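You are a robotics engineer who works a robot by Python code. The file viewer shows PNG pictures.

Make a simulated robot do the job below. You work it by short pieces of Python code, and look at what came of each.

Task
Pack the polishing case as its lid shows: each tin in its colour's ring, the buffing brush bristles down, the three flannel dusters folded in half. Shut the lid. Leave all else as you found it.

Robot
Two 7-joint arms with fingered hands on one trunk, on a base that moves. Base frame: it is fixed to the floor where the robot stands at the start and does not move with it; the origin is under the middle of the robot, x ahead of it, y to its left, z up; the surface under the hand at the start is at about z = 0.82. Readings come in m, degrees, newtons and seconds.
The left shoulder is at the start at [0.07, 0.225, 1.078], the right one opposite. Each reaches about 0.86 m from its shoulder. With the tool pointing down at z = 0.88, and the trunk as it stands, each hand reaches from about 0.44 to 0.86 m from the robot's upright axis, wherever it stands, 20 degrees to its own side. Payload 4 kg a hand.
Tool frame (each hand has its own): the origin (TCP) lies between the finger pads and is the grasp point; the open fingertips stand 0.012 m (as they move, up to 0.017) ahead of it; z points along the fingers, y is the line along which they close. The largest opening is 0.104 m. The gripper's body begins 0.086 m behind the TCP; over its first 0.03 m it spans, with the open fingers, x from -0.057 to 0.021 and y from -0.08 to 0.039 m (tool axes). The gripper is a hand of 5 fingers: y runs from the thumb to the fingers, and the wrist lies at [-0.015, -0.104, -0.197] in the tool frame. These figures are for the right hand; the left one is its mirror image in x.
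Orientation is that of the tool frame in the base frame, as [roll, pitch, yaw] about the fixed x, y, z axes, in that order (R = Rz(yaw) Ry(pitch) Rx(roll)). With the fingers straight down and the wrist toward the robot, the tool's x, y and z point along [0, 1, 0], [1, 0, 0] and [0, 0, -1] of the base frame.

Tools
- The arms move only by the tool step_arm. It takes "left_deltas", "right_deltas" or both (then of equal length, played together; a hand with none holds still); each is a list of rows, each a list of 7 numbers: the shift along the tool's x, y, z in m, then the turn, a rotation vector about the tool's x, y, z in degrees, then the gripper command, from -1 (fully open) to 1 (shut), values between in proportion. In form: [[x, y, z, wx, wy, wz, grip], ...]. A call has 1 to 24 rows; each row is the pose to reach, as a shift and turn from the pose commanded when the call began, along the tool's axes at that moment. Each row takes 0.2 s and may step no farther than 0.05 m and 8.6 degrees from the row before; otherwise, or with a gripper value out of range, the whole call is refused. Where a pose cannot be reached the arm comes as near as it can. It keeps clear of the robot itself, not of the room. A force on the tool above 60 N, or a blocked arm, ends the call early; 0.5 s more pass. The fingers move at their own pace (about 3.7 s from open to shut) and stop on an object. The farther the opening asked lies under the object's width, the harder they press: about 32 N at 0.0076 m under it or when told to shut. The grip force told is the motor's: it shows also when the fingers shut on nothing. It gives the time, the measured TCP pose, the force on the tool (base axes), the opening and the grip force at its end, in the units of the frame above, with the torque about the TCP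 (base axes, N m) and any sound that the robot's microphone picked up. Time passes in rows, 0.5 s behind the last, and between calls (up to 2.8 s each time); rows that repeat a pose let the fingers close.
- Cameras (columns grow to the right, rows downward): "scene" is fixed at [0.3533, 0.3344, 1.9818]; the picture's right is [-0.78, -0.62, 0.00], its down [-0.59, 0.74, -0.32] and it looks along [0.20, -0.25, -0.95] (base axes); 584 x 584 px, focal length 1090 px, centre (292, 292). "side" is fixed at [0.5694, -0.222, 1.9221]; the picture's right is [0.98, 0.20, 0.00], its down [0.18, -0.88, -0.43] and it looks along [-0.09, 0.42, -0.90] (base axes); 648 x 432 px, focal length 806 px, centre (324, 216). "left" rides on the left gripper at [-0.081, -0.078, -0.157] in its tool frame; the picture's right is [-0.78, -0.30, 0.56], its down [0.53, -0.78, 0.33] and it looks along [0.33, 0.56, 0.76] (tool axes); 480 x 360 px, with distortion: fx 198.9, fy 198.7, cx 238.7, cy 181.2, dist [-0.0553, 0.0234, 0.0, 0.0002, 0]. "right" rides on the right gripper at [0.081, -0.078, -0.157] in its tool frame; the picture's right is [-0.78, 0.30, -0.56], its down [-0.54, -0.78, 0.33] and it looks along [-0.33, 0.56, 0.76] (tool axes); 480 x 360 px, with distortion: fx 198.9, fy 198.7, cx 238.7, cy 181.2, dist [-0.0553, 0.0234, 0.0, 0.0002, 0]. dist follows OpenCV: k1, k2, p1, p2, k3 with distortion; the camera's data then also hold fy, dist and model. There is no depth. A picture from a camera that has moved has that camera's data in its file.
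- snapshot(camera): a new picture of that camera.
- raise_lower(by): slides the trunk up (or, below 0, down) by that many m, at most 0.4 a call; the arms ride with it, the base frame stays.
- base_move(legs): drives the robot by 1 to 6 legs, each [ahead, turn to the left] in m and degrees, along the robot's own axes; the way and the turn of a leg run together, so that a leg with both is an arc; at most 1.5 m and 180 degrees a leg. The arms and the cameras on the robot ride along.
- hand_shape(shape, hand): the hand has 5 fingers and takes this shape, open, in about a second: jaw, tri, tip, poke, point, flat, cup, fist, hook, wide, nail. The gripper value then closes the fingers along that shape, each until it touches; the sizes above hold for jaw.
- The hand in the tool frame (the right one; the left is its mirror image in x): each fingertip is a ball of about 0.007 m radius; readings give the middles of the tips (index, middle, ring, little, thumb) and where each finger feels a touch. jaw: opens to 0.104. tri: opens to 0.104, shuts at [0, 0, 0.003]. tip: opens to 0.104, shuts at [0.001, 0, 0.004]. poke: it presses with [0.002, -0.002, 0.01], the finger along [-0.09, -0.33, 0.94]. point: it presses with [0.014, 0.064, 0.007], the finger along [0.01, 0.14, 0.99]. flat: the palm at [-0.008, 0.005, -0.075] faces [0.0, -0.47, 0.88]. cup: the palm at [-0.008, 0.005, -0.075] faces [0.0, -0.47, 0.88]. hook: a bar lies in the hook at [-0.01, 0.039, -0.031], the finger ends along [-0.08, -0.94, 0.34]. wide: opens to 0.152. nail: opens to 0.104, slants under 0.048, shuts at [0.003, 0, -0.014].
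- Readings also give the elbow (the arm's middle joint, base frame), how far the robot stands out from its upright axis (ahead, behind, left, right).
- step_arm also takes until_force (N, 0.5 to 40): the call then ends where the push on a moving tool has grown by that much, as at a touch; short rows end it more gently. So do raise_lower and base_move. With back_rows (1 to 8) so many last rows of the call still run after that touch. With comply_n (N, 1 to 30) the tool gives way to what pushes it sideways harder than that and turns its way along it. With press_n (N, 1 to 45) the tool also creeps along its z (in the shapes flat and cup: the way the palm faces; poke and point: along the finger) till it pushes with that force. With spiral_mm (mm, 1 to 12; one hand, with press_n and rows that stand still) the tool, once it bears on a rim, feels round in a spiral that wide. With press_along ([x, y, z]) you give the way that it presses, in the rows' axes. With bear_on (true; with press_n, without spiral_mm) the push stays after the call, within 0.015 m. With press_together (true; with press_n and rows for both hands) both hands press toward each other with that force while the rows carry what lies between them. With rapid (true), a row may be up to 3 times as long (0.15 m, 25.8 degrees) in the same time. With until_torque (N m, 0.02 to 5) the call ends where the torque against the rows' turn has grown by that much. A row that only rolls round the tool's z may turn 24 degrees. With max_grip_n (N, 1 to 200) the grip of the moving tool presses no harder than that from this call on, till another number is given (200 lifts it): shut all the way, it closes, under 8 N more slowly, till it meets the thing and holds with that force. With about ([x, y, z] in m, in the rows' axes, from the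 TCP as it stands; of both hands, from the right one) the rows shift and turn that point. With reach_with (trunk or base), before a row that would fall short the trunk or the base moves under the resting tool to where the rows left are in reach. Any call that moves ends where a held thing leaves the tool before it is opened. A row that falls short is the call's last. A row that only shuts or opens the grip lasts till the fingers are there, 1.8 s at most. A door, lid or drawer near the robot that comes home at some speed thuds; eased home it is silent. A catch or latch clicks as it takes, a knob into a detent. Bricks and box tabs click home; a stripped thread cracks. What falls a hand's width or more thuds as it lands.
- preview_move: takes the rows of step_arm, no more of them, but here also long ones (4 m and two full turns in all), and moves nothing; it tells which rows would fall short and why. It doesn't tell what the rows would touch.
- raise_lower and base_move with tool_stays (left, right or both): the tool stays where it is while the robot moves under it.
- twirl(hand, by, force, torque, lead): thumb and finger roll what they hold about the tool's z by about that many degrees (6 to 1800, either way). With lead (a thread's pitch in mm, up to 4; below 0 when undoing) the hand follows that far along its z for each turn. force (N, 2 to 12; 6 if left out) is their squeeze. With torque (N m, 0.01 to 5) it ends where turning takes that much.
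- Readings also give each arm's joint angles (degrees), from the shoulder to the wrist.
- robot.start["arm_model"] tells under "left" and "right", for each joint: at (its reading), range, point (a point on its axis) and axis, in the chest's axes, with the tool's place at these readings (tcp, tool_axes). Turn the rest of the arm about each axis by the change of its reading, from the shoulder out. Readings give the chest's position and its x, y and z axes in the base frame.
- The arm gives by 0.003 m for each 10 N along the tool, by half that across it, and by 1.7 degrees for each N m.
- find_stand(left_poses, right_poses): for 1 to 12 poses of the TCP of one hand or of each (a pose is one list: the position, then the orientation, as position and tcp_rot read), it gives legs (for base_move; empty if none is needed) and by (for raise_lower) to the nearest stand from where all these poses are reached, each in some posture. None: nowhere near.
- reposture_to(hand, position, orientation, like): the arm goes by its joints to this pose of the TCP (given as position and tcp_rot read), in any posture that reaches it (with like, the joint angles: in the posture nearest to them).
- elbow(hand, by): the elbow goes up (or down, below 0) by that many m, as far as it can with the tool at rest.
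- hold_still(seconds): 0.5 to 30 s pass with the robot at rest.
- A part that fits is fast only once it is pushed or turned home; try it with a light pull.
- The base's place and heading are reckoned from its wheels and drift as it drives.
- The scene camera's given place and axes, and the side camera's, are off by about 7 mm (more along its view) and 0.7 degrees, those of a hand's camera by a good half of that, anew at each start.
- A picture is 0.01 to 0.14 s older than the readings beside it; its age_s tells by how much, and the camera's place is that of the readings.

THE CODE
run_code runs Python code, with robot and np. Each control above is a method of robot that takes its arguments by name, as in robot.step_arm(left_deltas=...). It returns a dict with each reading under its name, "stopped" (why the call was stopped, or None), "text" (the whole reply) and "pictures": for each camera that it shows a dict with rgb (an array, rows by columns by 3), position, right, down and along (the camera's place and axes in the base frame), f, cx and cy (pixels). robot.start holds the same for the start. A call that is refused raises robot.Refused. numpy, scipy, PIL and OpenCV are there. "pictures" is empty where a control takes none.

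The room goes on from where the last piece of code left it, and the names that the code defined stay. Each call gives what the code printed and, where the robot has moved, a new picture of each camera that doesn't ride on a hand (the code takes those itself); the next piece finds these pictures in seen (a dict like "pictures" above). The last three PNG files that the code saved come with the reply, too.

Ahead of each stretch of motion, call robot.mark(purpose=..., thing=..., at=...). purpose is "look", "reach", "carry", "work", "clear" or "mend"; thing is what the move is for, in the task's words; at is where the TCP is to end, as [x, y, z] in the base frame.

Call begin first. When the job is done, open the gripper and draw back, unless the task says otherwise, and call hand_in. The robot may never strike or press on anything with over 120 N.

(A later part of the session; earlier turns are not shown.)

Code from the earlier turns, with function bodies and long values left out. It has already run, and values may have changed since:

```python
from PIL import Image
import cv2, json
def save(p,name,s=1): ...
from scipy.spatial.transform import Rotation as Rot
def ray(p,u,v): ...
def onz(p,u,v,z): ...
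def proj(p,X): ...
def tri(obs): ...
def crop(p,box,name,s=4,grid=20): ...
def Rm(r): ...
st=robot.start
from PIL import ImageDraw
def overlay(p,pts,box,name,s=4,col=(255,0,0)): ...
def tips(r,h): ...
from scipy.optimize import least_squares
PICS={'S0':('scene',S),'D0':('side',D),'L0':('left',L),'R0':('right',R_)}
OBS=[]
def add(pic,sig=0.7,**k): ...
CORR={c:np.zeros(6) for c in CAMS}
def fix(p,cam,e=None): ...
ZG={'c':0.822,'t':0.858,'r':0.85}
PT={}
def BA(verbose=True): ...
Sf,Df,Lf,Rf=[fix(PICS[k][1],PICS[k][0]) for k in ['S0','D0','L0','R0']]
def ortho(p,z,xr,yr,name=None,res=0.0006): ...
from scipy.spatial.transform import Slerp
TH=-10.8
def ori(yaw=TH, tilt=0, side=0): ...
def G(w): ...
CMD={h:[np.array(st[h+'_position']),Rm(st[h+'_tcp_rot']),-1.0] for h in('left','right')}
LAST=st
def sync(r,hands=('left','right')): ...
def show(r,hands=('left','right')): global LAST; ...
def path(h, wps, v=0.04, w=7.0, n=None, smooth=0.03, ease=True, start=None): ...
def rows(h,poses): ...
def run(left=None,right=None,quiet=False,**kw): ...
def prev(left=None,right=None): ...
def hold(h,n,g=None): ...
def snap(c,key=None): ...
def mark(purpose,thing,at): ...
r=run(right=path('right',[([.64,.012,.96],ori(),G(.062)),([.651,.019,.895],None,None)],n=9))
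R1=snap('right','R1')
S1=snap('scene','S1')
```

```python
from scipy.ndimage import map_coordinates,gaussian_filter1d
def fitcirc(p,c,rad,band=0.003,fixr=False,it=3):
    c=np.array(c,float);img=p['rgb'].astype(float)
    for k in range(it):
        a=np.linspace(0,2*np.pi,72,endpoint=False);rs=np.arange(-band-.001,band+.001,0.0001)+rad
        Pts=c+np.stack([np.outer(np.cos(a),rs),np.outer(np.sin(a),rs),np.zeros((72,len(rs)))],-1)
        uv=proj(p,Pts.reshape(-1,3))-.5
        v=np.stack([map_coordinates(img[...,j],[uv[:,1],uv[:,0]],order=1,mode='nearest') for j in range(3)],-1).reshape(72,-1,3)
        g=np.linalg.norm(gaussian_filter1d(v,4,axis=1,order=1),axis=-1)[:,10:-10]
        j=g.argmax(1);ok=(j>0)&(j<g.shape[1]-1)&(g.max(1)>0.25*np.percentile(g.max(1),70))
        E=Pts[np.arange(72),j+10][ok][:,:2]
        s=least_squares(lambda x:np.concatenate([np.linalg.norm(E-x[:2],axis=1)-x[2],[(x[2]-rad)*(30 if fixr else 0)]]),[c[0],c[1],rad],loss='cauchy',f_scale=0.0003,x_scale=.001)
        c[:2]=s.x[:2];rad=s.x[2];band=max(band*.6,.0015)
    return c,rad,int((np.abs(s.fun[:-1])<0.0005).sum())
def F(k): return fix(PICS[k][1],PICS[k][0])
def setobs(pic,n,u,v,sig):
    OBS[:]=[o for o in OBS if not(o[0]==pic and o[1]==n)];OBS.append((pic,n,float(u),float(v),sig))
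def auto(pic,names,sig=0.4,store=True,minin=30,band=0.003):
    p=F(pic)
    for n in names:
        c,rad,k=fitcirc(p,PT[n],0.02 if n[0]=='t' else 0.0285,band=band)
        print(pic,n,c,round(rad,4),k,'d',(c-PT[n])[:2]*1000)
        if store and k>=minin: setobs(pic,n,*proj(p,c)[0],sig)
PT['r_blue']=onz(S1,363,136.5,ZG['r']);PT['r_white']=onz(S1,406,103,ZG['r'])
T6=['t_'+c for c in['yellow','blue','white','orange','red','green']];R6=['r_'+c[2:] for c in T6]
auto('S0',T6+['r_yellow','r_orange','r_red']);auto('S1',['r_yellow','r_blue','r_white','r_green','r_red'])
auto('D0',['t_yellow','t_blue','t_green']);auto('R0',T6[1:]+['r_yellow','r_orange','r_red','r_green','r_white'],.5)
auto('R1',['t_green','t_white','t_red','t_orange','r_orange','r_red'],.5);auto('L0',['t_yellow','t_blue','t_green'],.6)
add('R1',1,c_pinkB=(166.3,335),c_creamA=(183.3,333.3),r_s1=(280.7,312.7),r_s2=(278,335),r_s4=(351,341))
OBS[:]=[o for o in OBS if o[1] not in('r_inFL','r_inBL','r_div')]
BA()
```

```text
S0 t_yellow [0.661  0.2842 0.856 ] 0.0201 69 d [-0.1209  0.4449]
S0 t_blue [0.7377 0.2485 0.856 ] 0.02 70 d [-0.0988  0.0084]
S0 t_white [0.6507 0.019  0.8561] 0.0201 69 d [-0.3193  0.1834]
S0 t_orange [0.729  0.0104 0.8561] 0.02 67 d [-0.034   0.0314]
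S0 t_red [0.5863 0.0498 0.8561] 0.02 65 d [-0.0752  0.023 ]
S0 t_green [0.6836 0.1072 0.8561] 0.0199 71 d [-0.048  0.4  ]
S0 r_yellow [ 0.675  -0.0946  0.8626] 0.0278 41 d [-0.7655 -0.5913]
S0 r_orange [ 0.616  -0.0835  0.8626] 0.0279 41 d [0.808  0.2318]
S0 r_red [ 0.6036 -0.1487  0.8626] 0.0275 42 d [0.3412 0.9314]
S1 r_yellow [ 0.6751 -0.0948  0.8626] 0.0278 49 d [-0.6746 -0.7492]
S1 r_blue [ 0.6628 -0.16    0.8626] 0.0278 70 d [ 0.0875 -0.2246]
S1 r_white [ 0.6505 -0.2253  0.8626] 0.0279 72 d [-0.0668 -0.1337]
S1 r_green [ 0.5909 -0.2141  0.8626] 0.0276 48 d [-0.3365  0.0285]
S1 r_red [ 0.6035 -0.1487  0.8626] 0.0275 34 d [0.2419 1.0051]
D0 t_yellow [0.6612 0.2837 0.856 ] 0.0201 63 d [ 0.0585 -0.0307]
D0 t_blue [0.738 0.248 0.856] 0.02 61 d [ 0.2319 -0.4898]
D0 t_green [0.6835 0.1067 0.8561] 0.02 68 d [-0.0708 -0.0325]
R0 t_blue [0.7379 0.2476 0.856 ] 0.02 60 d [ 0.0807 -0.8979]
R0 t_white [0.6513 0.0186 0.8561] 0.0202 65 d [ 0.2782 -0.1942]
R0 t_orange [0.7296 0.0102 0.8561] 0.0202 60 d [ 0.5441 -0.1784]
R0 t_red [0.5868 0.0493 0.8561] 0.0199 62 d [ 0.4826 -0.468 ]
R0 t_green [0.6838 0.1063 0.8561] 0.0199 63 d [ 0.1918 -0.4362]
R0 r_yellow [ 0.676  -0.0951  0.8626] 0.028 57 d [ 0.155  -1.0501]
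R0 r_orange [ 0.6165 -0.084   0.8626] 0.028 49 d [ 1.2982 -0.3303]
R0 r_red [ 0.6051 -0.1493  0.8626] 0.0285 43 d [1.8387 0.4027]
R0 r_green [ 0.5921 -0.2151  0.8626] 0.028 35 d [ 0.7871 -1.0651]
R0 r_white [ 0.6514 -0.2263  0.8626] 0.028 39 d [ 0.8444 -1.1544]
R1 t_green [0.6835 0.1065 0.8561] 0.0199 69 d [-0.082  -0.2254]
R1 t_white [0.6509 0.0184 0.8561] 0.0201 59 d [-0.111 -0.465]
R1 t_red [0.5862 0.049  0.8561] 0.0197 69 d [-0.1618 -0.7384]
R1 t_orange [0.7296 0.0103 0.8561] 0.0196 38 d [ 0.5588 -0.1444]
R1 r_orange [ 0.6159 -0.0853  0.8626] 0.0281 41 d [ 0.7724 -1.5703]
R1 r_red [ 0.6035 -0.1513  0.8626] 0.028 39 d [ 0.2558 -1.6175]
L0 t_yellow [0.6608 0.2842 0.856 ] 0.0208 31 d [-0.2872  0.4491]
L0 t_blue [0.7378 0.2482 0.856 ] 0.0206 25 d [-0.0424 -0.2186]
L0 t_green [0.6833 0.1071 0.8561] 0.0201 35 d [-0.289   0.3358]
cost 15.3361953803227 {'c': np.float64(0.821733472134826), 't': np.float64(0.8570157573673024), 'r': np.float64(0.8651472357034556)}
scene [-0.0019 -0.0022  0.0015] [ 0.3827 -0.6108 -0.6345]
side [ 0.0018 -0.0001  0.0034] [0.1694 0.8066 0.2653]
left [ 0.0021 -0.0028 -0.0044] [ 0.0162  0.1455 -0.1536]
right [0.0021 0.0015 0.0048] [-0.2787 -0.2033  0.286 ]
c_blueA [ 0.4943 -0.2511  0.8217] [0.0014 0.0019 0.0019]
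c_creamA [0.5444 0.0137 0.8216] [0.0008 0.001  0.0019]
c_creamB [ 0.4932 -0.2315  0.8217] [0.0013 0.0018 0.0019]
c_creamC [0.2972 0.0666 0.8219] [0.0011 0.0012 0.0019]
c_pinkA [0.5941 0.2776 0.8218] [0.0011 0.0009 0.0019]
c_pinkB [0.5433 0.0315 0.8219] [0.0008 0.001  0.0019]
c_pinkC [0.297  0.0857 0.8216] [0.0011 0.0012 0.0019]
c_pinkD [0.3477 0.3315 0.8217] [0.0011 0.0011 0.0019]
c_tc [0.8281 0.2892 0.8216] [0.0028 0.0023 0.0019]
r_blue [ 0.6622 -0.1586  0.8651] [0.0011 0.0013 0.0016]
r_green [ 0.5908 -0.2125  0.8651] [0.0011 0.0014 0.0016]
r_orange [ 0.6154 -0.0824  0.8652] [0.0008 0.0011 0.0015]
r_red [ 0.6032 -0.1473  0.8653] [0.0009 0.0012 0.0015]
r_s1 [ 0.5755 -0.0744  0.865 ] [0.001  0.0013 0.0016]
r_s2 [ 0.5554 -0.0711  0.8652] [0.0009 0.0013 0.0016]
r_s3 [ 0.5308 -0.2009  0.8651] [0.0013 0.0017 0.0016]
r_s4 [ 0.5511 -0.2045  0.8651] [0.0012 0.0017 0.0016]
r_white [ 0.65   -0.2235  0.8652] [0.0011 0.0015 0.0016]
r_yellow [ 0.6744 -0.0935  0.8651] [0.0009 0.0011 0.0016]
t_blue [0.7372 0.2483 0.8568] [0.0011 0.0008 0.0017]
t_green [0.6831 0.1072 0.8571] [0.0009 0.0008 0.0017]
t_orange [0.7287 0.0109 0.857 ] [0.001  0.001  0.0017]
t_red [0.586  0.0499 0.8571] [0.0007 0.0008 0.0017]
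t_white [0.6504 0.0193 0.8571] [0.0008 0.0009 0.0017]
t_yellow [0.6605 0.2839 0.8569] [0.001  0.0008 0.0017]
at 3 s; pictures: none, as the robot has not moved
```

```python
ZT=0.853
tp=PT['t_white'];g=np.array([tp[0]-.0005,tp[1],ZT])
mark('reach','white tin',g)
pp=path('right',[(g,None,G(.056))],n=5)
r=run(right=pp+[(g,pp[-1][1],G(.03))]*2,max_grip_n=12)
print(r['text'])
R2=snap('right')
def circ(c,rad,n=24): 
    a=np.linspace(0,2*np.pi,n,endpoint=False);return np.array(c)+np.stack([rad*np.cos(a),rad*np.sin(a),0*a],1)
overlay(R2,np.vstack([tips(r,'right'),circ(tp,.02)]),(160,120,340,300),'c1.png',5)
```

```text
t 5.8 stopped None
right [0.6496, 0.0196, 0.8528] [-179.8, 0.0, 79.2] F [-0.8, 0.0, 0.9] w 0.0338 gf 11.8 q [81.7, 7.5, -82.2, 73.6, -135.6, 84.9, -103.6] elb [0.397, -0.248, 1.032]
  > right_touch: [[0.0069, 0.0197, 0.0044], [-0.0074, 0.0197, 0.0035], -, -, [-0.0003, -0.0186, 0.0026]]
clock: 5.8
left_position: [0.4257, 0.4048, 0.9687]
left_tcp_rot: [-179.9, 0.0, 89.9]
left_wrist_force: [0.0, -0.1, 0.2]
left_mean force: [-0.02, -0.09, 0.19]
left_torque: [-0.04, -0.02, -0.02]
left_gripper_width: 0.1037
left_grasp_force: 0.1
left_shape: jaw
left_fingertips: [[-0.0068, 0.0579, 0.0028], [0.0107, 0.0584, 0.0042], [0.0278, 0.0597, -0.0005], [0.0434, 0.0568, -0.0186], [-0.0002, -0.0595, 0.0019]]
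left_joint angles: [13.2, 66.8, 21.4, 125.3, 70.3, -98.8, 24.7]
left_elbow: [0.116, 0.531, 0.961]
right_position: [0.6496, 0.0196, 0.8528]
right_tcp_rot: [-179.8, 0.0, 79.2]
right_wrist_force: [-0.8, 0.0, 0.9]
right_mean force: [-0.75, -0.05, 1.09]
right_torque: [0.06, -0.13, 0.1]
right_gripper_width: 0.0338
right_grasp_force: 11.8
right_shape: tri
right_fingertips: [[0.0086, 0.0245, 0.0036], [-0.0086, 0.0236, 0.0038], [-0.0251, -0.0067, -0.0621], [-0.0367, -0.007, -0.0676], [-0.0002, -0.0238, 0.0033]]
right_touch: [[0.0069, 0.0197, 0.0044], [-0.0074, 0.0197, 0.0035], -, -, [-0.0003, -0.0186, 0.0026]]
right_joint angles: [81.7, 7.5, -82.2, 73.6, -135.6, 84.9, -103.6]
right_elbow: [0.397, -0.248, 1.032]
right joints allow a turn about the tool's z of: [60.0, -50.0]
trunk travel left (down, up): [-0.573, 0.367]
robot x, y, heading: [-0.0001, 0.0017, 0.0]
stands out: [0.71, 0.27, 0.61, 0.32]
chest position: [0.0002, 0.0002, 1.0771]
chest axes: [[1.0, 0.0, -0.0002], [0.0, 1.0, -0.0002], [0.0002, 0.0002, 1.0]]
at 6 s; pictures: scene, side, c1.png
```

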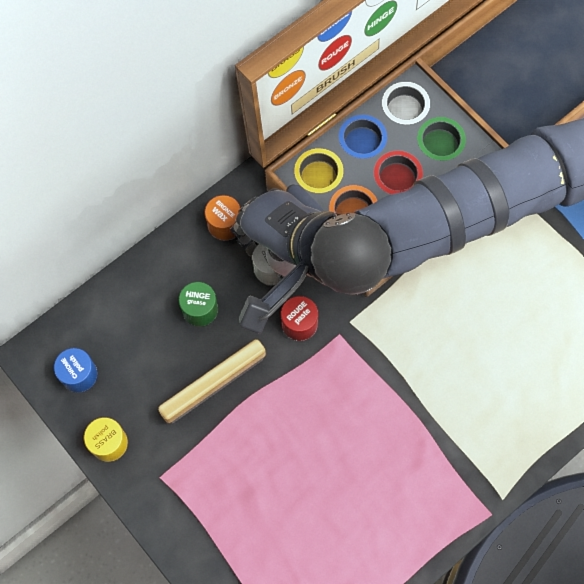

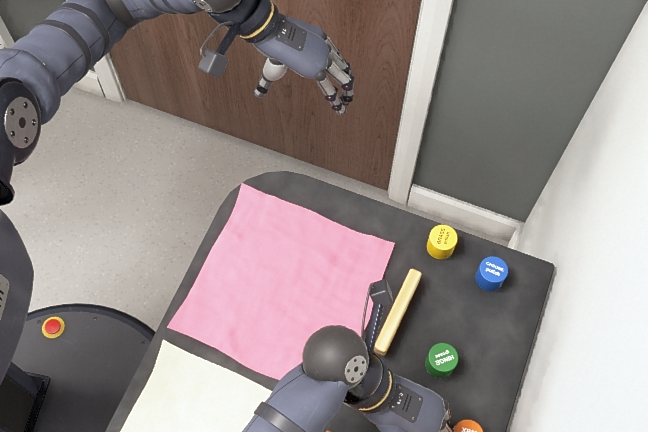

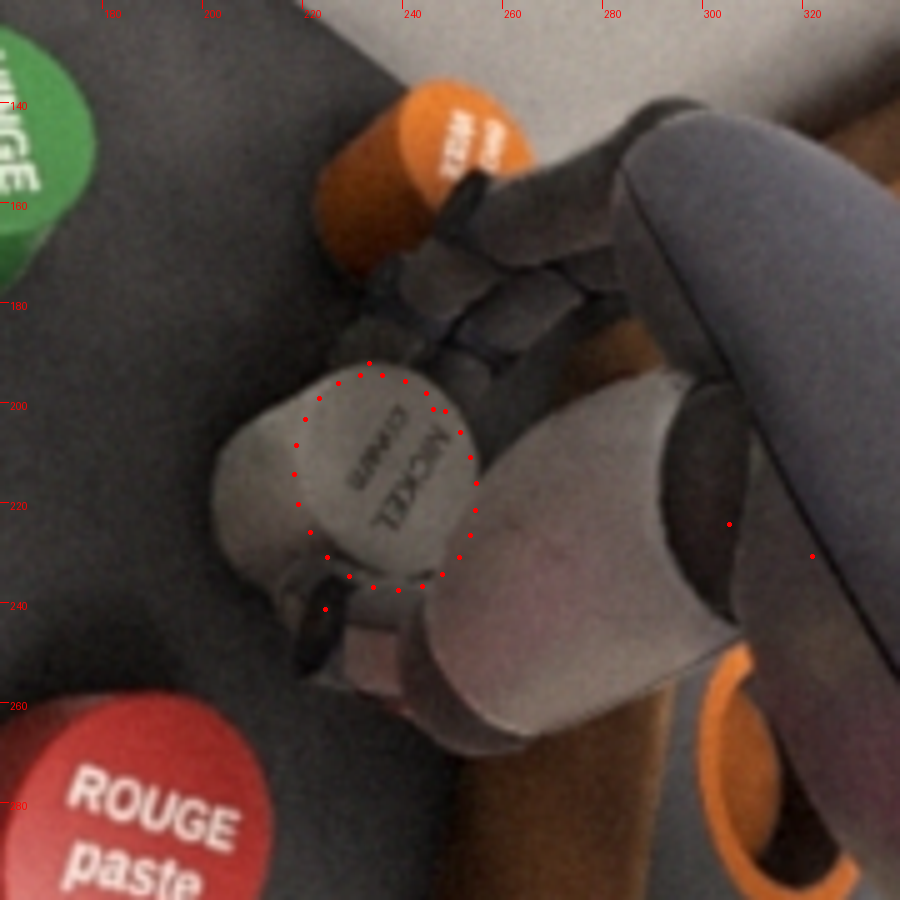

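```python
U=np.array([np.cos(np.radians(TH)),np.sin(np.radians(TH)),0]);V=np.array([-U[1],U[0],0]);Z=np.array([0,0,1.])
def at(p,z): return np.array([p[0],p[1],z])
g=CMD['right'][0].copy();rg=PT['r_white']-0.001*U
mark('carry','white tin',at(rg,.878))
r=run(right=path('right',[(at(g,.925),None,None),(at(rg-.02*U,.922),None,None),(at(rg,.905),None,None)],v=.035,smooth=.02))
R3=snap('right','R3');S3=snap('scene','S3')
save(R3,'c1.png',2)
overlay(R3,np.vstack([circ(PT[k],.028) for k in R6]),(80,120,340,360),'c2.png',4)
```

```text
t 8.9 stopped None
right [0.6494, -0.2235, 0.9051] [-179.8, 0.0, 79.2] F [0.1, -0.1, 1.9] w 0.0338 gf 11.1 q [83.1, 42.4, -75.8, 91.6, -126.2, 80.2, -121.1] elb [0.325, -0.433, 1.053]
  > right_touch: [[0.0071, 0.02, 0.0039], [-0.0072, 0.0188, 0.0036], -, -, [0.0, -0.0182, 0.0029]]
at 9 s; pictures: scene, side, c1.png, c2.png
```

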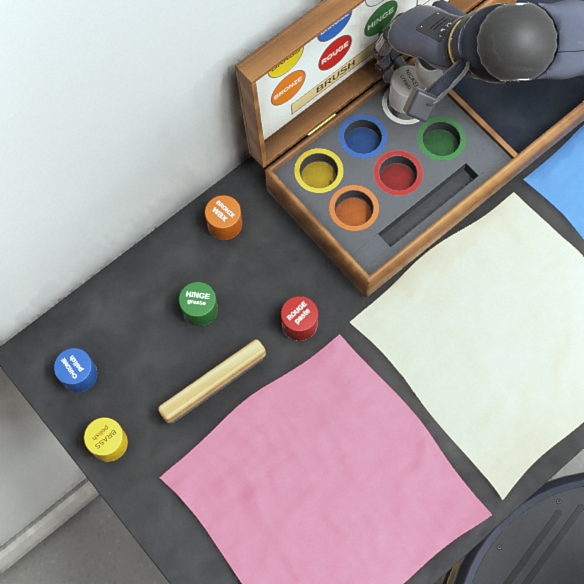

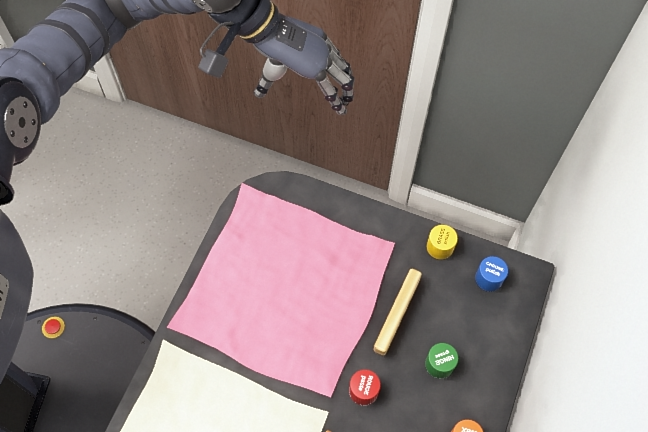

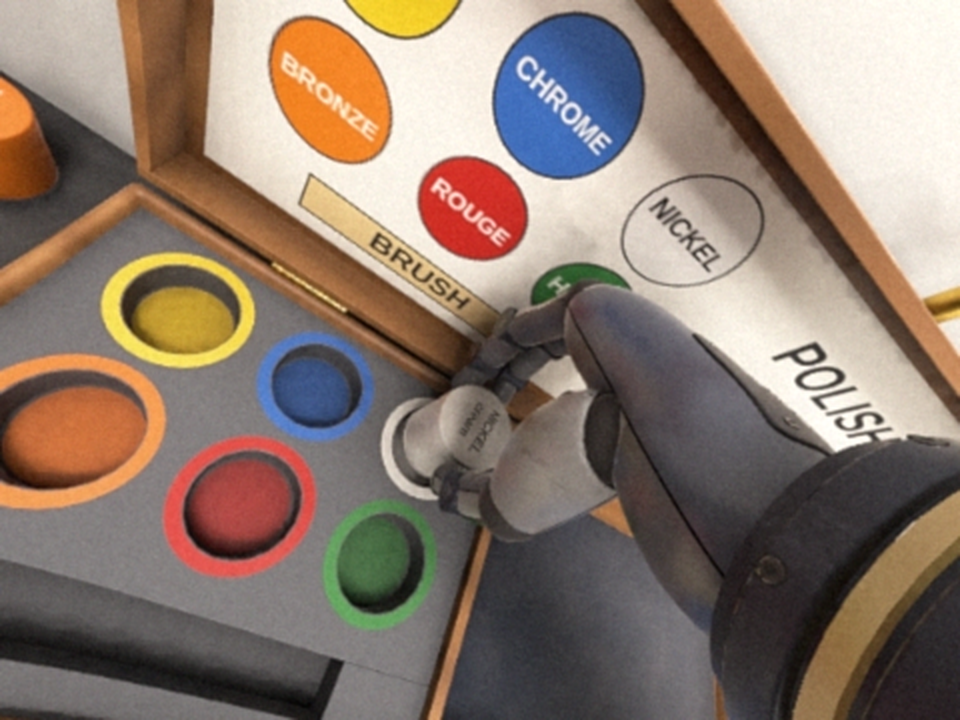

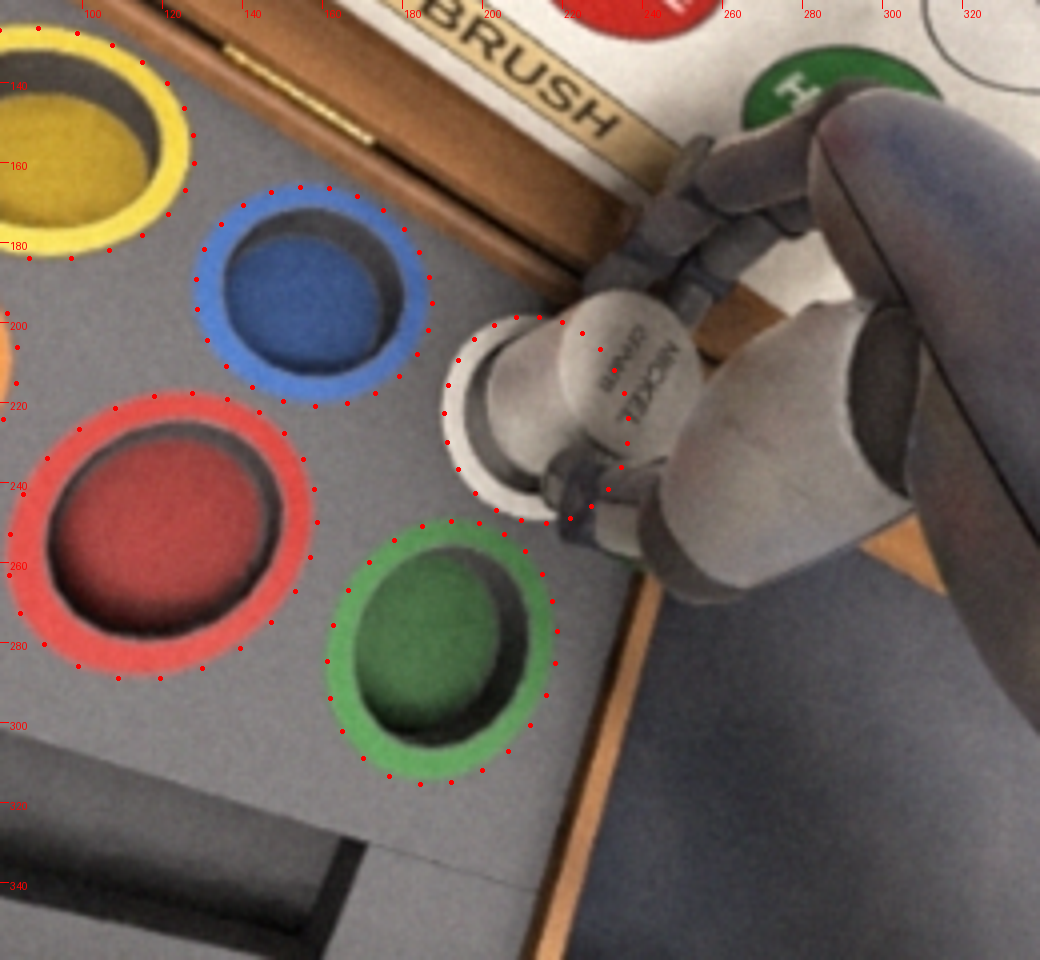

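```python
auto('R3',R6,.5,minin=28);auto('S3',R6[:2]+R6[3:],.4)
BA(False);print(ZG,CORR)
for k in R6+T6: print(k,PT[k])
R3=F('R3')
print('inner',fitcirc(R3,PT['r_red'],.0217,band=.0015),fitcirc(R3,PT['r_blue'],.0217,band=.0015))
tcp=np.array(LAST['right_position'])
print('tcp',tcp)
for dz in(.003,.004,.005): print('tin top',fitcirc(R3,tcp+.001*U+dz*Z,.02,band=.002))
for dz in(-.02,-.023,-.026): print('hole bottom',fitcirc(R3,PT['r_blue']+dz*Z,.0217,band=.002),fitcirc(R3,PT['r_yellow']+dz*Z,.0217,band=.002))
overlay(R3,np.vstack([circ(PT['r_white'],.0217),circ(tcp+.001*U-.031*Z,.02),circ(tcp+.001*U+.004*Z,.02),circ(PT['r_blue']-.02*Z,.0217),circ(PT['r_yellow']-.02*Z,.0217)]),(50,120,280,270),'c2.png',6)
```

```text
R3 r_yellow [ 0.6745 -0.093   0.8651] 0.0277 72 d [0.107  0.4575]
R3 r_blue [ 0.6624 -0.1581  0.8651] 0.0277 70 d [0.1513 0.4686]
R3 r_white [ 0.6499 -0.2232  0.8652] 0.0277 40 d [-0.0434  0.3907]
R3 r_orange [ 0.6154 -0.0818  0.8652] 0.0277 52 d [-0.0335  0.5292]
R3 r_red [ 0.6031 -0.147   0.8653] 0.0275 72 d [-0.0416  0.3578]
R3 r_green [ 0.5909 -0.212   0.8651] 0.0275 68 d [0.1339 0.467 ]
S3 r_yellow [ 0.6745 -0.0934  0.8651] 0.0278 72 d [0.052  0.0319]
S3 r_blue [ 0.6622 -0.1585  0.8651] 0.0276 71 d [0.0209 0.0729]
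S3 r_orange [ 0.6154 -0.0823  0.8652] 0.0277 72 d [-0.0167  0.0267]
S3 r_red [ 0.6031 -0.1473  0.8653] 0.0274 72 d [-0.0695 -0.0209]
S3 r_green [ 0.5911 -0.2125  0.8651] 0.0274 56 d [0.2954 0.0018]
{'c': np.float64(0.8219293355663547), 't': np.float64(0.8572708883057826), 'r': np.float64(0.8655476874047768)} {'scene': array([-0.0014, -0.0027,  0.0024,  0.0063, -0.0112, -0.0111]), 'side': array([0.0017, 0.    , 0.004 , 0.0031, 0.0142, 0.0044]), 'left': array([ 0.0021, -0.0028, -0.0045,  0.0005,  0.0025, -0.0029]), 'right': array([ 0.0022,  0.0016,  0.0048, -0.0045, -0.0038,  0.0052])}
r_yellow [ 0.6743 -0.0931  0.8656]
r_blue [ 0.6622 -0.158   0.8656]
r_white [ 0.6499 -0.223   0.8656]
r_orange [ 0.6154 -0.0819  0.8657]
r_red [ 0.6032 -0.1469  0.8656]
r_green [ 0.5909 -0.2119  0.8656]
t_yellow [0.6605 0.2839 0.8572]
t_blue [0.7371 0.2482 0.8571]
t_white [0.6504 0.0194 0.8573]
t_orange [0.7286 0.0111 0.8573]
t_red [0.5861 0.05   0.8574]
t_green [0.683  0.1072 0.8573]
inner (array([ 0.6031, -0.1468,  0.8656]), np.float64(0.021322080381663555), 72) (array([ 0.6619, -0.1579,  0.8656]), np.float64(0.021388013885833418), 72)
tcp [ 0.6494 -0.2235  0.9051]
tin top (array([ 0.6533, -0.2253,  0.9081]), np.float64(0.020064236521076976), 43)
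tin top (array([ 0.6529, -0.2247,  0.9091]), np.float64(0.01993245120428711), 44)
tin top (array([ 0.6525, -0.224 ,  0.9101]), np.float64(0.019780962345787544), 44)
hole bottom (array([ 0.6614, -0.1581,  0.8456]), np.float64(0.02233649357229854), 34) (array([ 0.6742, -0.0929,  0.8456]), np.float64(0.02108767726484311), 43)
hole bottom (array([ 0.6624, -0.1584,  0.8426]), np.float64(0.02264307152319679), 34) (array([ 0.6754, -0.0924,  0.8426]), np.float64(0.021398775777053538), 43)
hole bottom (array([ 0.6635, -0.1587,  0.8396]), np.float64(0.022976752091132962), 37) (array([ 0.6766, -0.0918,  0.8396]), np.float64(0.021659421598825924), 41)
at 9 s; pictures: c2.png
```

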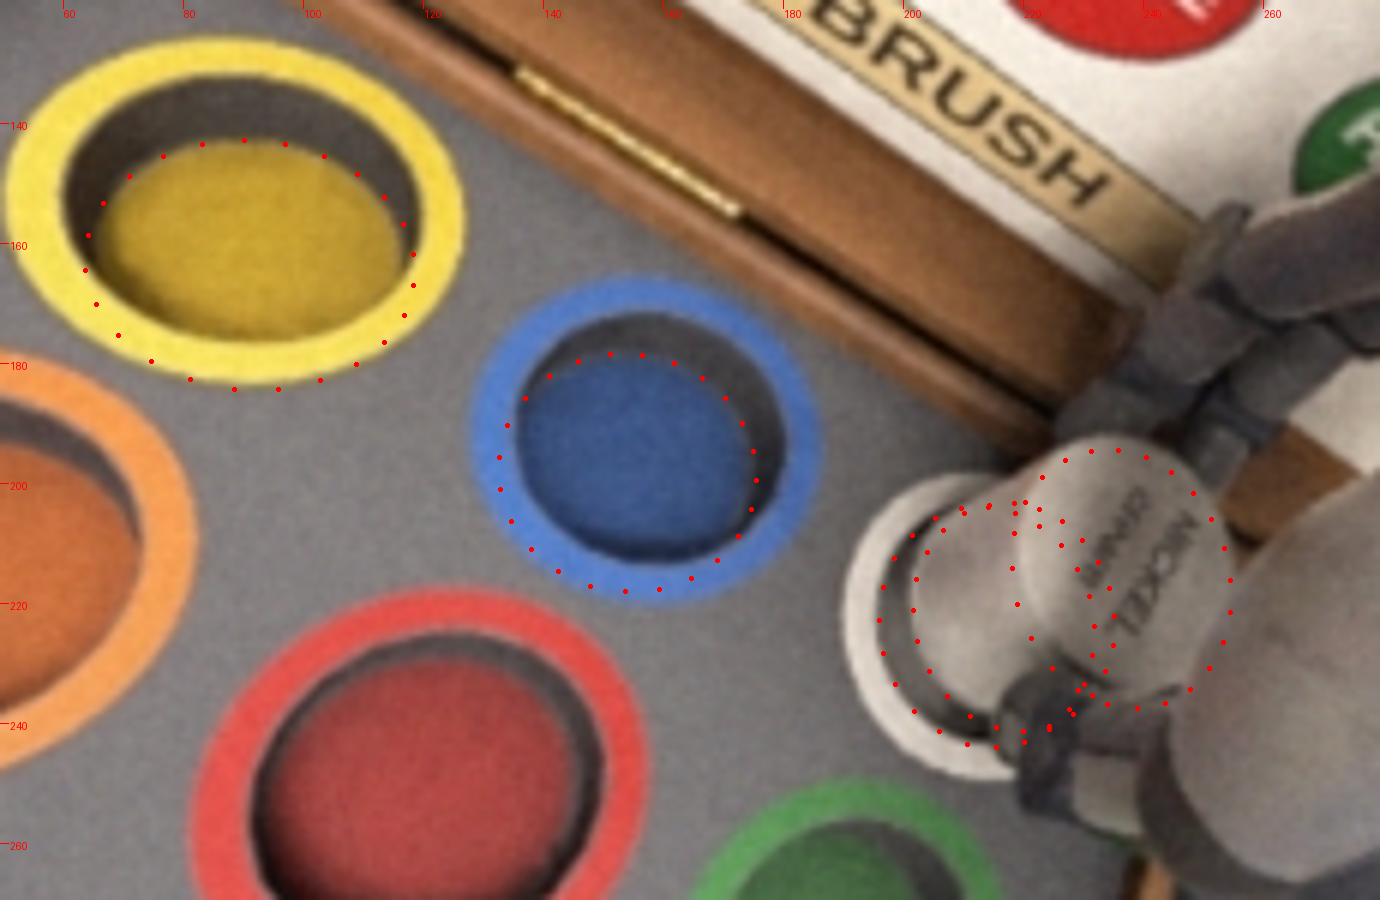

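```python
def arcfit(p,c,rad,a0,a1,band=.0025,n=40):
    c=np.array(c,float);img=p['rgb'].astype(float)
    for k in range(3):
        a=np.radians(np.linspace(a0,a1,n));rs=np.arange(-band-.001,band+.001,0.0001)+rad
        Pts=c+np.stack([np.outer(np.cos(a),rs),np.outer(np.sin(a),rs),np.zeros((n,len(rs)))],-1)
        uv=proj(p,Pts.reshape(-1,3))-.5
        v=np.stack([map_coordinates(img[...,j],[uv[:,1],uv[:,0]],order=1,mode='nearest') for j in range(3)],-1).reshape(n,-1,3)
        g=np.linalg.norm(gaussian_filter1d(v,4,axis=1,order=1),axis=-1)[:,10:-10]
        j=g.argmax(1);ok=(j>0)&(j<g.shape[1]-1)
        E=Pts[np.arange(n),j+10][ok][:,:2]
        s=least_squares(lambda x:np.linalg.norm(E-x[:2],axis=1)-rad,c[:2],loss='cauchy',f_scale=0.0003,x_scale=.001)
        c[:2]=s.x;band=max(band*.6,.0012)
    return c,int((np.abs(s.fun)<.0004).sum())
for z in(.873,.874,.875): print(arcfit(R3,at(tcp+.002*U,z),.02,70,180,band=.0015))
print(arcfit(R3,PT['r_white'],.0214,60,190,band=.0015))
def plainv(p,box,name,s): crop(p,box,name,s,grid=10)
plainv(R3,(180,180,270,260),'c1.png',12)
overlay(S3,np.vstack([circ(PT['r_white'],.0214),circ(tcp+.001*U-.031*Z,.02),circ(tcp+.001*U+.004*Z,.02)]),(370,50,450,135),'c2.png',12)
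```

```text
(array([ 0.652 , -0.2236,  0.873 ]), 39)
(array([ 0.6517, -0.2232,  0.874 ]), 39)
(array([ 0.6515, -0.2228,  0.875 ]), 39)
(array([ 0.6497, -0.2225,  0.8656]), 40)
at 9 s; pictures: c1.png, c2.png
```

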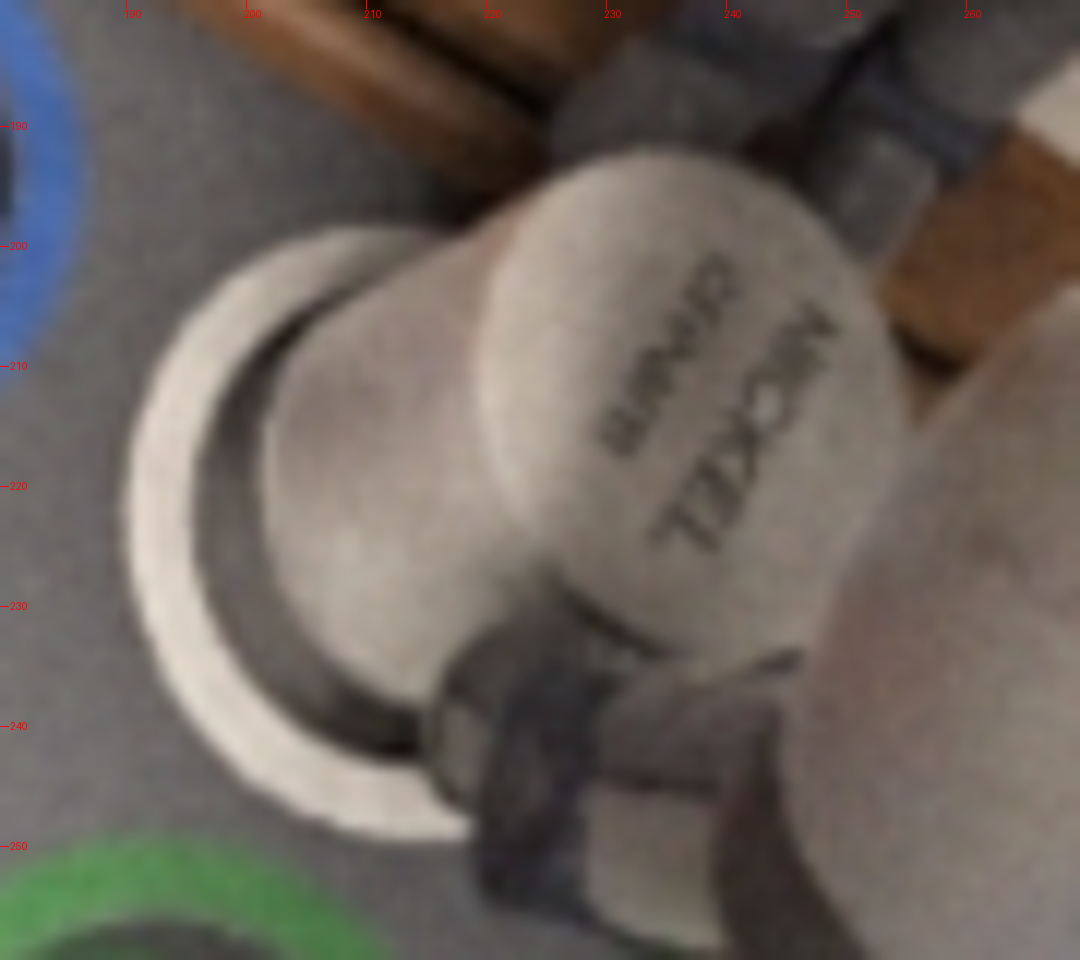

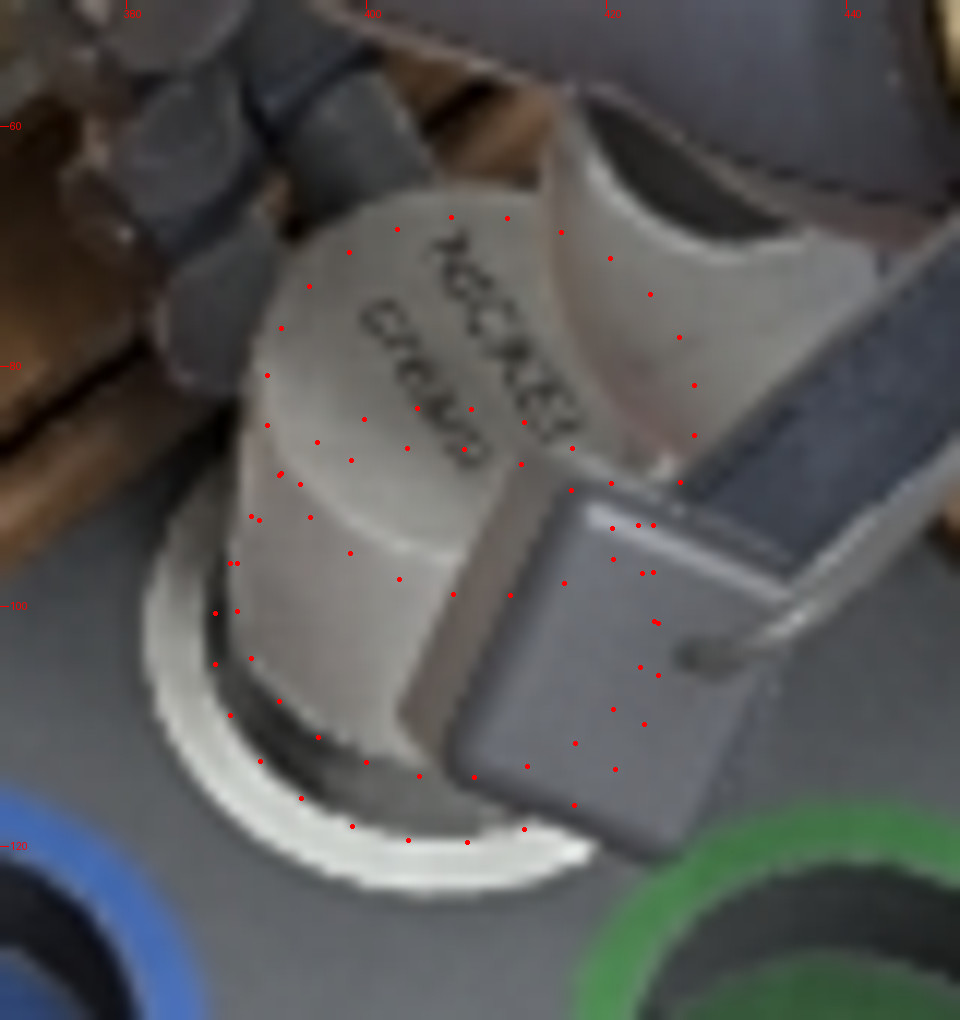

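```python
c=CMD['right'][0]+[-.0022,.0009,0]
mark('carry','white tin',at(c,.877))
r=run(right=path('right',[(at(c,.900),None,None),(at(c,.8775),None,None)],n=7,smooth=.002,ease=False),until_force=6)
R4=snap('right');plainv(R4,(170,160,290,270),'c1.png',8)
```

```text
off target {'right': array([-0.0002,  0.0001,  0.0054])}
t 11.2 stopped stopped in row 7 (right hand): the force on the tool changed by as much as was asked; the commanded pose now lies on the row's line, as far along as the tool got
right [0.6466, -0.2224, 0.8829] [179.6, 0.1, 79.0] F [-3.7, -0.8, 2.8] w 0.0338 gf 12.0 q [80.9, 42.8, -76.9, 92.7, -128.7, 78.3, -119.0] elb [0.323, -0.435, 1.043]
  > right_touch: [[0.0072, 0.0204, 0.0039], [-0.0073, 0.0191, 0.0029], -, -, [0.0005, -0.0193, 0.0033]]
at 11 s; pictures: scene, side, c1.png
```

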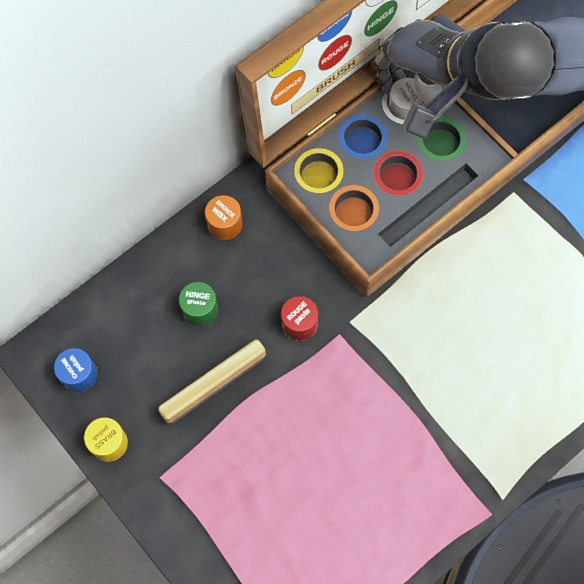

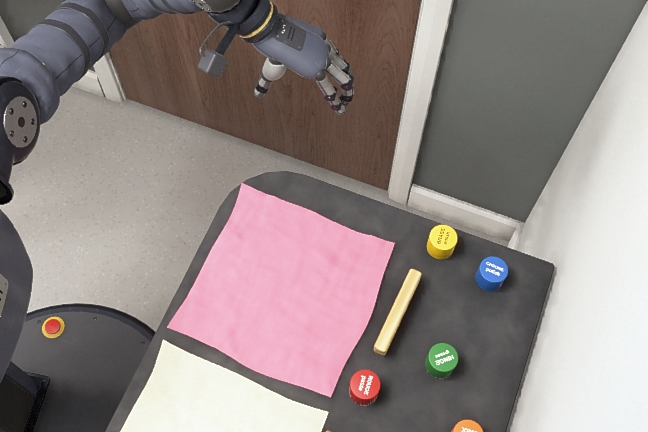

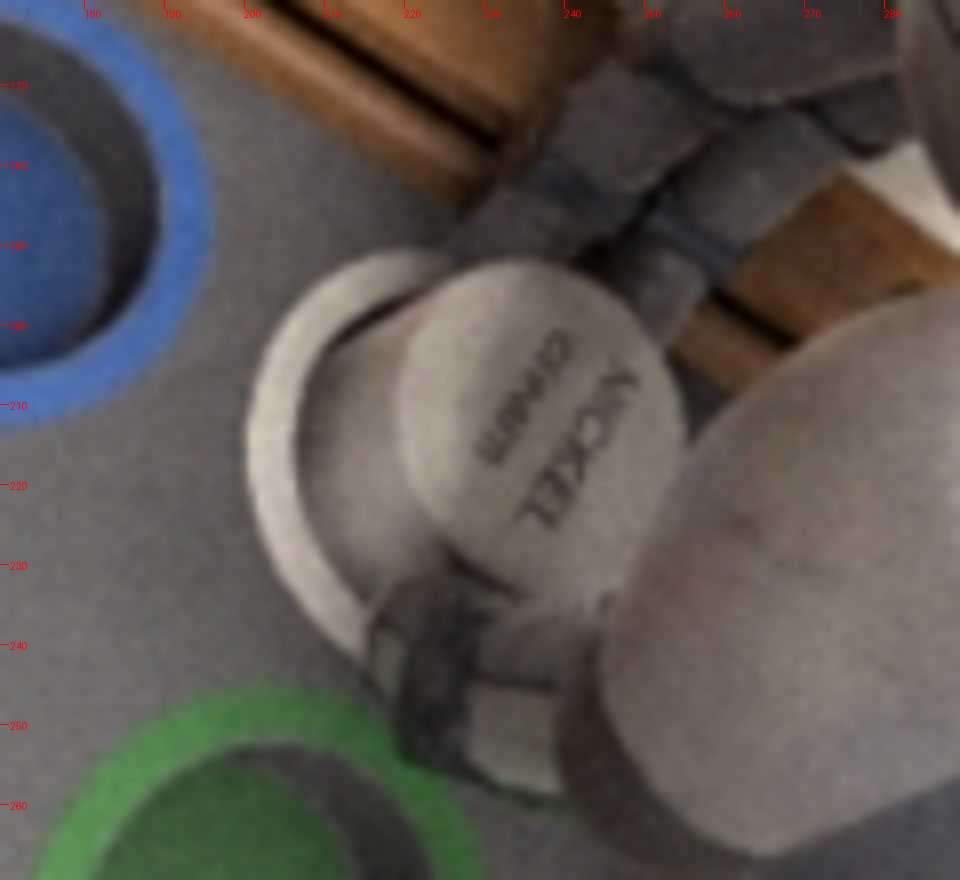

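```python
a=S3['rgb'][0:200,220:520].astype(int);b=seen['scene']['rgb'][0:200,220:520].astype(int)
Image.fromarray(np.vstack([b.astype(np.uint8),np.clip(np.abs(a-b)*3,0,255).astype(np.uint8)])).resize((900,1200),Image.BICUBIC).save('c1.png')
save(R4,'c2.png',2);print(r['text'])
```

```text
clock: 11.2
left_position: [0.4249, 0.4048, 0.9691]
left_tcp_rot: [-180.0, 0.0, 89.9]
left_wrist_force: [1.1, -0.5, 0.0]
left_torque: [0.01, 0.06, -0.1]
left_gripper_width: 0.1037
left_grasp_force: 0.0
left_shape: jaw
left_fingertips: [[-0.0068, 0.0579, 0.0028], [0.0107, 0.0584, 0.0042], [0.0278, 0.0597, -0.0005], [0.0434, 0.0568, -0.0186], [-0.0002, -0.0595, 0.0019]]
left_joint angles: [12.9, 66.6, 21.5, 125.3, 70.1, -98.7, 24.6]
left_elbow: [0.116, 0.531, 0.961]
right_position: [0.6466, -0.2224, 0.8829]
right_tcp_rot: [179.6, 0.1, 79.0]
right_wrist_force: [-3.7, -0.8, 2.8]
right_torque: [0.18, -0.41, 0.04]
right_gripper_width: 0.0338
right_grasp_force: 12.0
right_shape: tri
right_fingertips: [[0.0086, 0.0245, 0.0036], [-0.0086, 0.023, 0.003], [-0.0254, -0.0055, -0.065], [-0.0371, -0.0041, -0.0705], [-0.0002, -0.0238, 0.0033]]
right_touch: [[0.0072, 0.0204, 0.0039], [-0.0073, 0.0191, 0.0029], -, -, [0.0005, -0.0193, 0.0033]]
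right_joint angles: [80.9, 42.8, -76.9, 92.7, -128.7, 78.3, -119.0]
right_elbow: [0.323, -0.435, 1.043]
right joints allow a turn about the tool's z of: [120.0, -40.0]
trunk travel left (down, up): [-0.574, 0.366]
robot x, y, heading: [-0.0001, 0.0017, 0.0]
stands out: [0.71, 0.27, 0.61, 0.51]
chest position: [-0.0007, 0.0002, 1.0783]
chest axes: [[1.0, 0.0, 0.0007], [0.0, 1.0, -0.0002], [-0.0007, 0.0002, 1.0]]
stopped in row 7 (right hand): the force on the tool changed by as much as was asked; the commanded pose now lies on the row's line, as far along as the tool got
at 11 s; pictures: c1.png, c2.png
```

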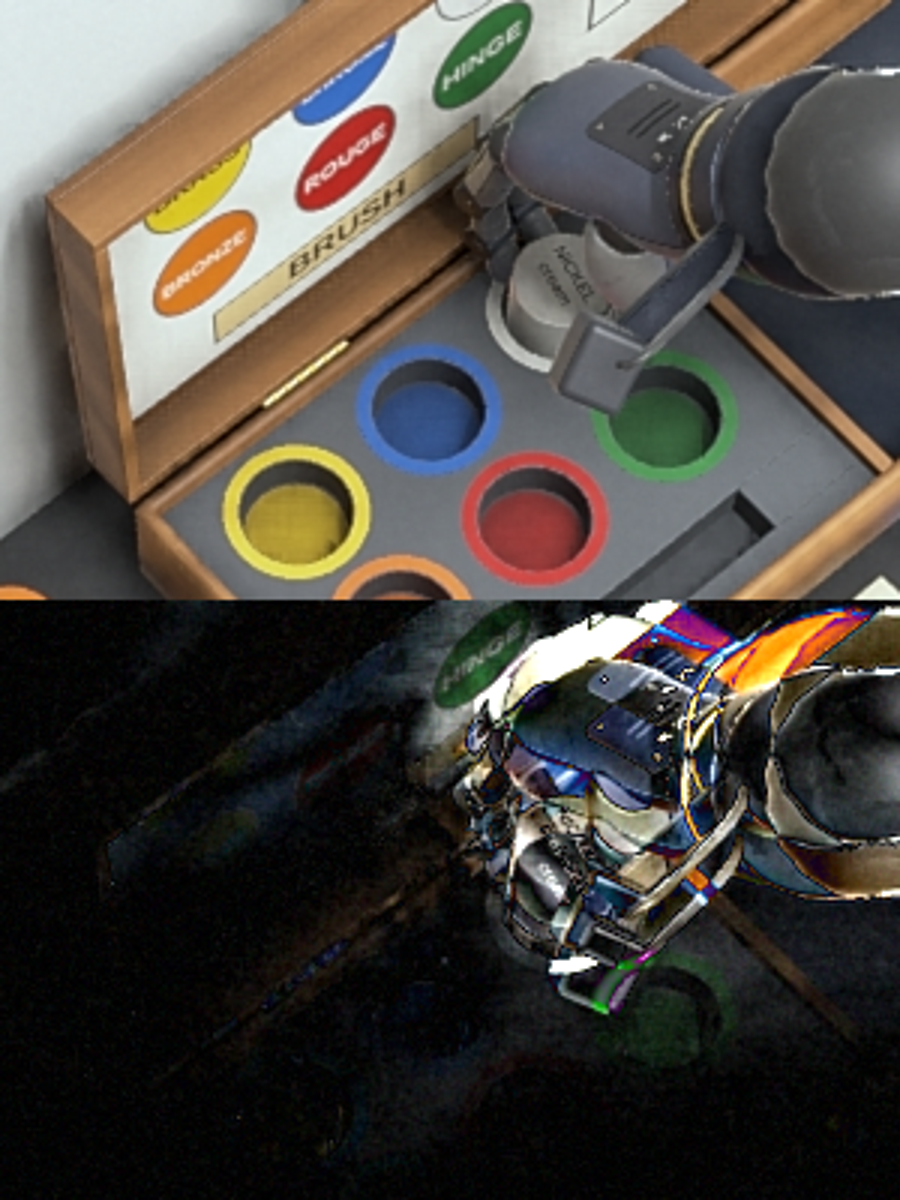

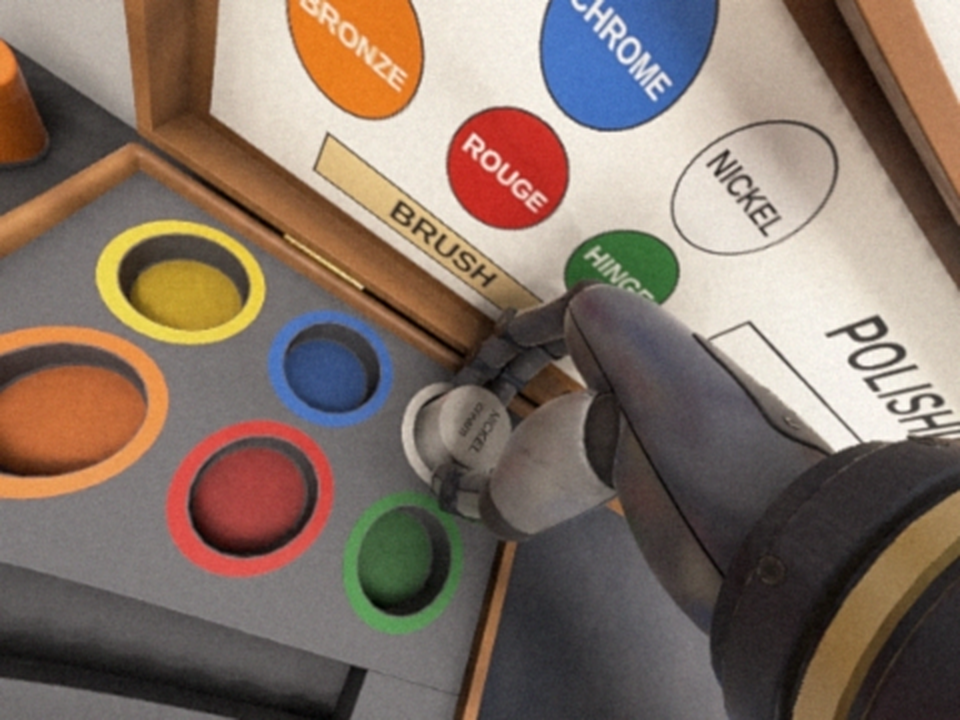

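```python
q=robot.snapshot(camera='right');print(q['text']);print(q.keys())
R4=fix(q['pictures']['right'],'right')
for z in(.886,.887,.888,.889): print(fitcirc(R4,at(PT['r_white'],z),.02,band=.002))
print(arcfit(R4,PT['r_white'],.0277,60,190,band=.0015))
Sn=snap('scene')
for z in(.886,.888): print(arcfit(Sn,at(PT['r_white'],z),.02,-40,130,band=.002))
plainv(Sn,(350,20,470,140),'c1.png',9)
```

```text
taken
dict_keys(['stopped', 'text', 'taken', 'pictures'])
(array([ 0.6506, -0.224 ,  0.886 ]), np.float64(0.019995839169149127), 47)
(array([ 0.6502, -0.2234,  0.887 ]), np.float64(0.019867672440317157), 49)
(array([ 0.6498, -0.2228,  0.888 ]), np.float64(0.019735920254922445), 46)
(array([ 0.6494, -0.2222,  0.889 ]), np.float64(0.019604362718338132), 48)
(array([ 0.65  , -0.223 ,  0.8656]), 33)
(array([ 0.6502, -0.2239,  0.886 ]), 34)
(array([ 0.6496, -0.2229,  0.888 ]), 34)
at 11 s; pictures: c1.png
```

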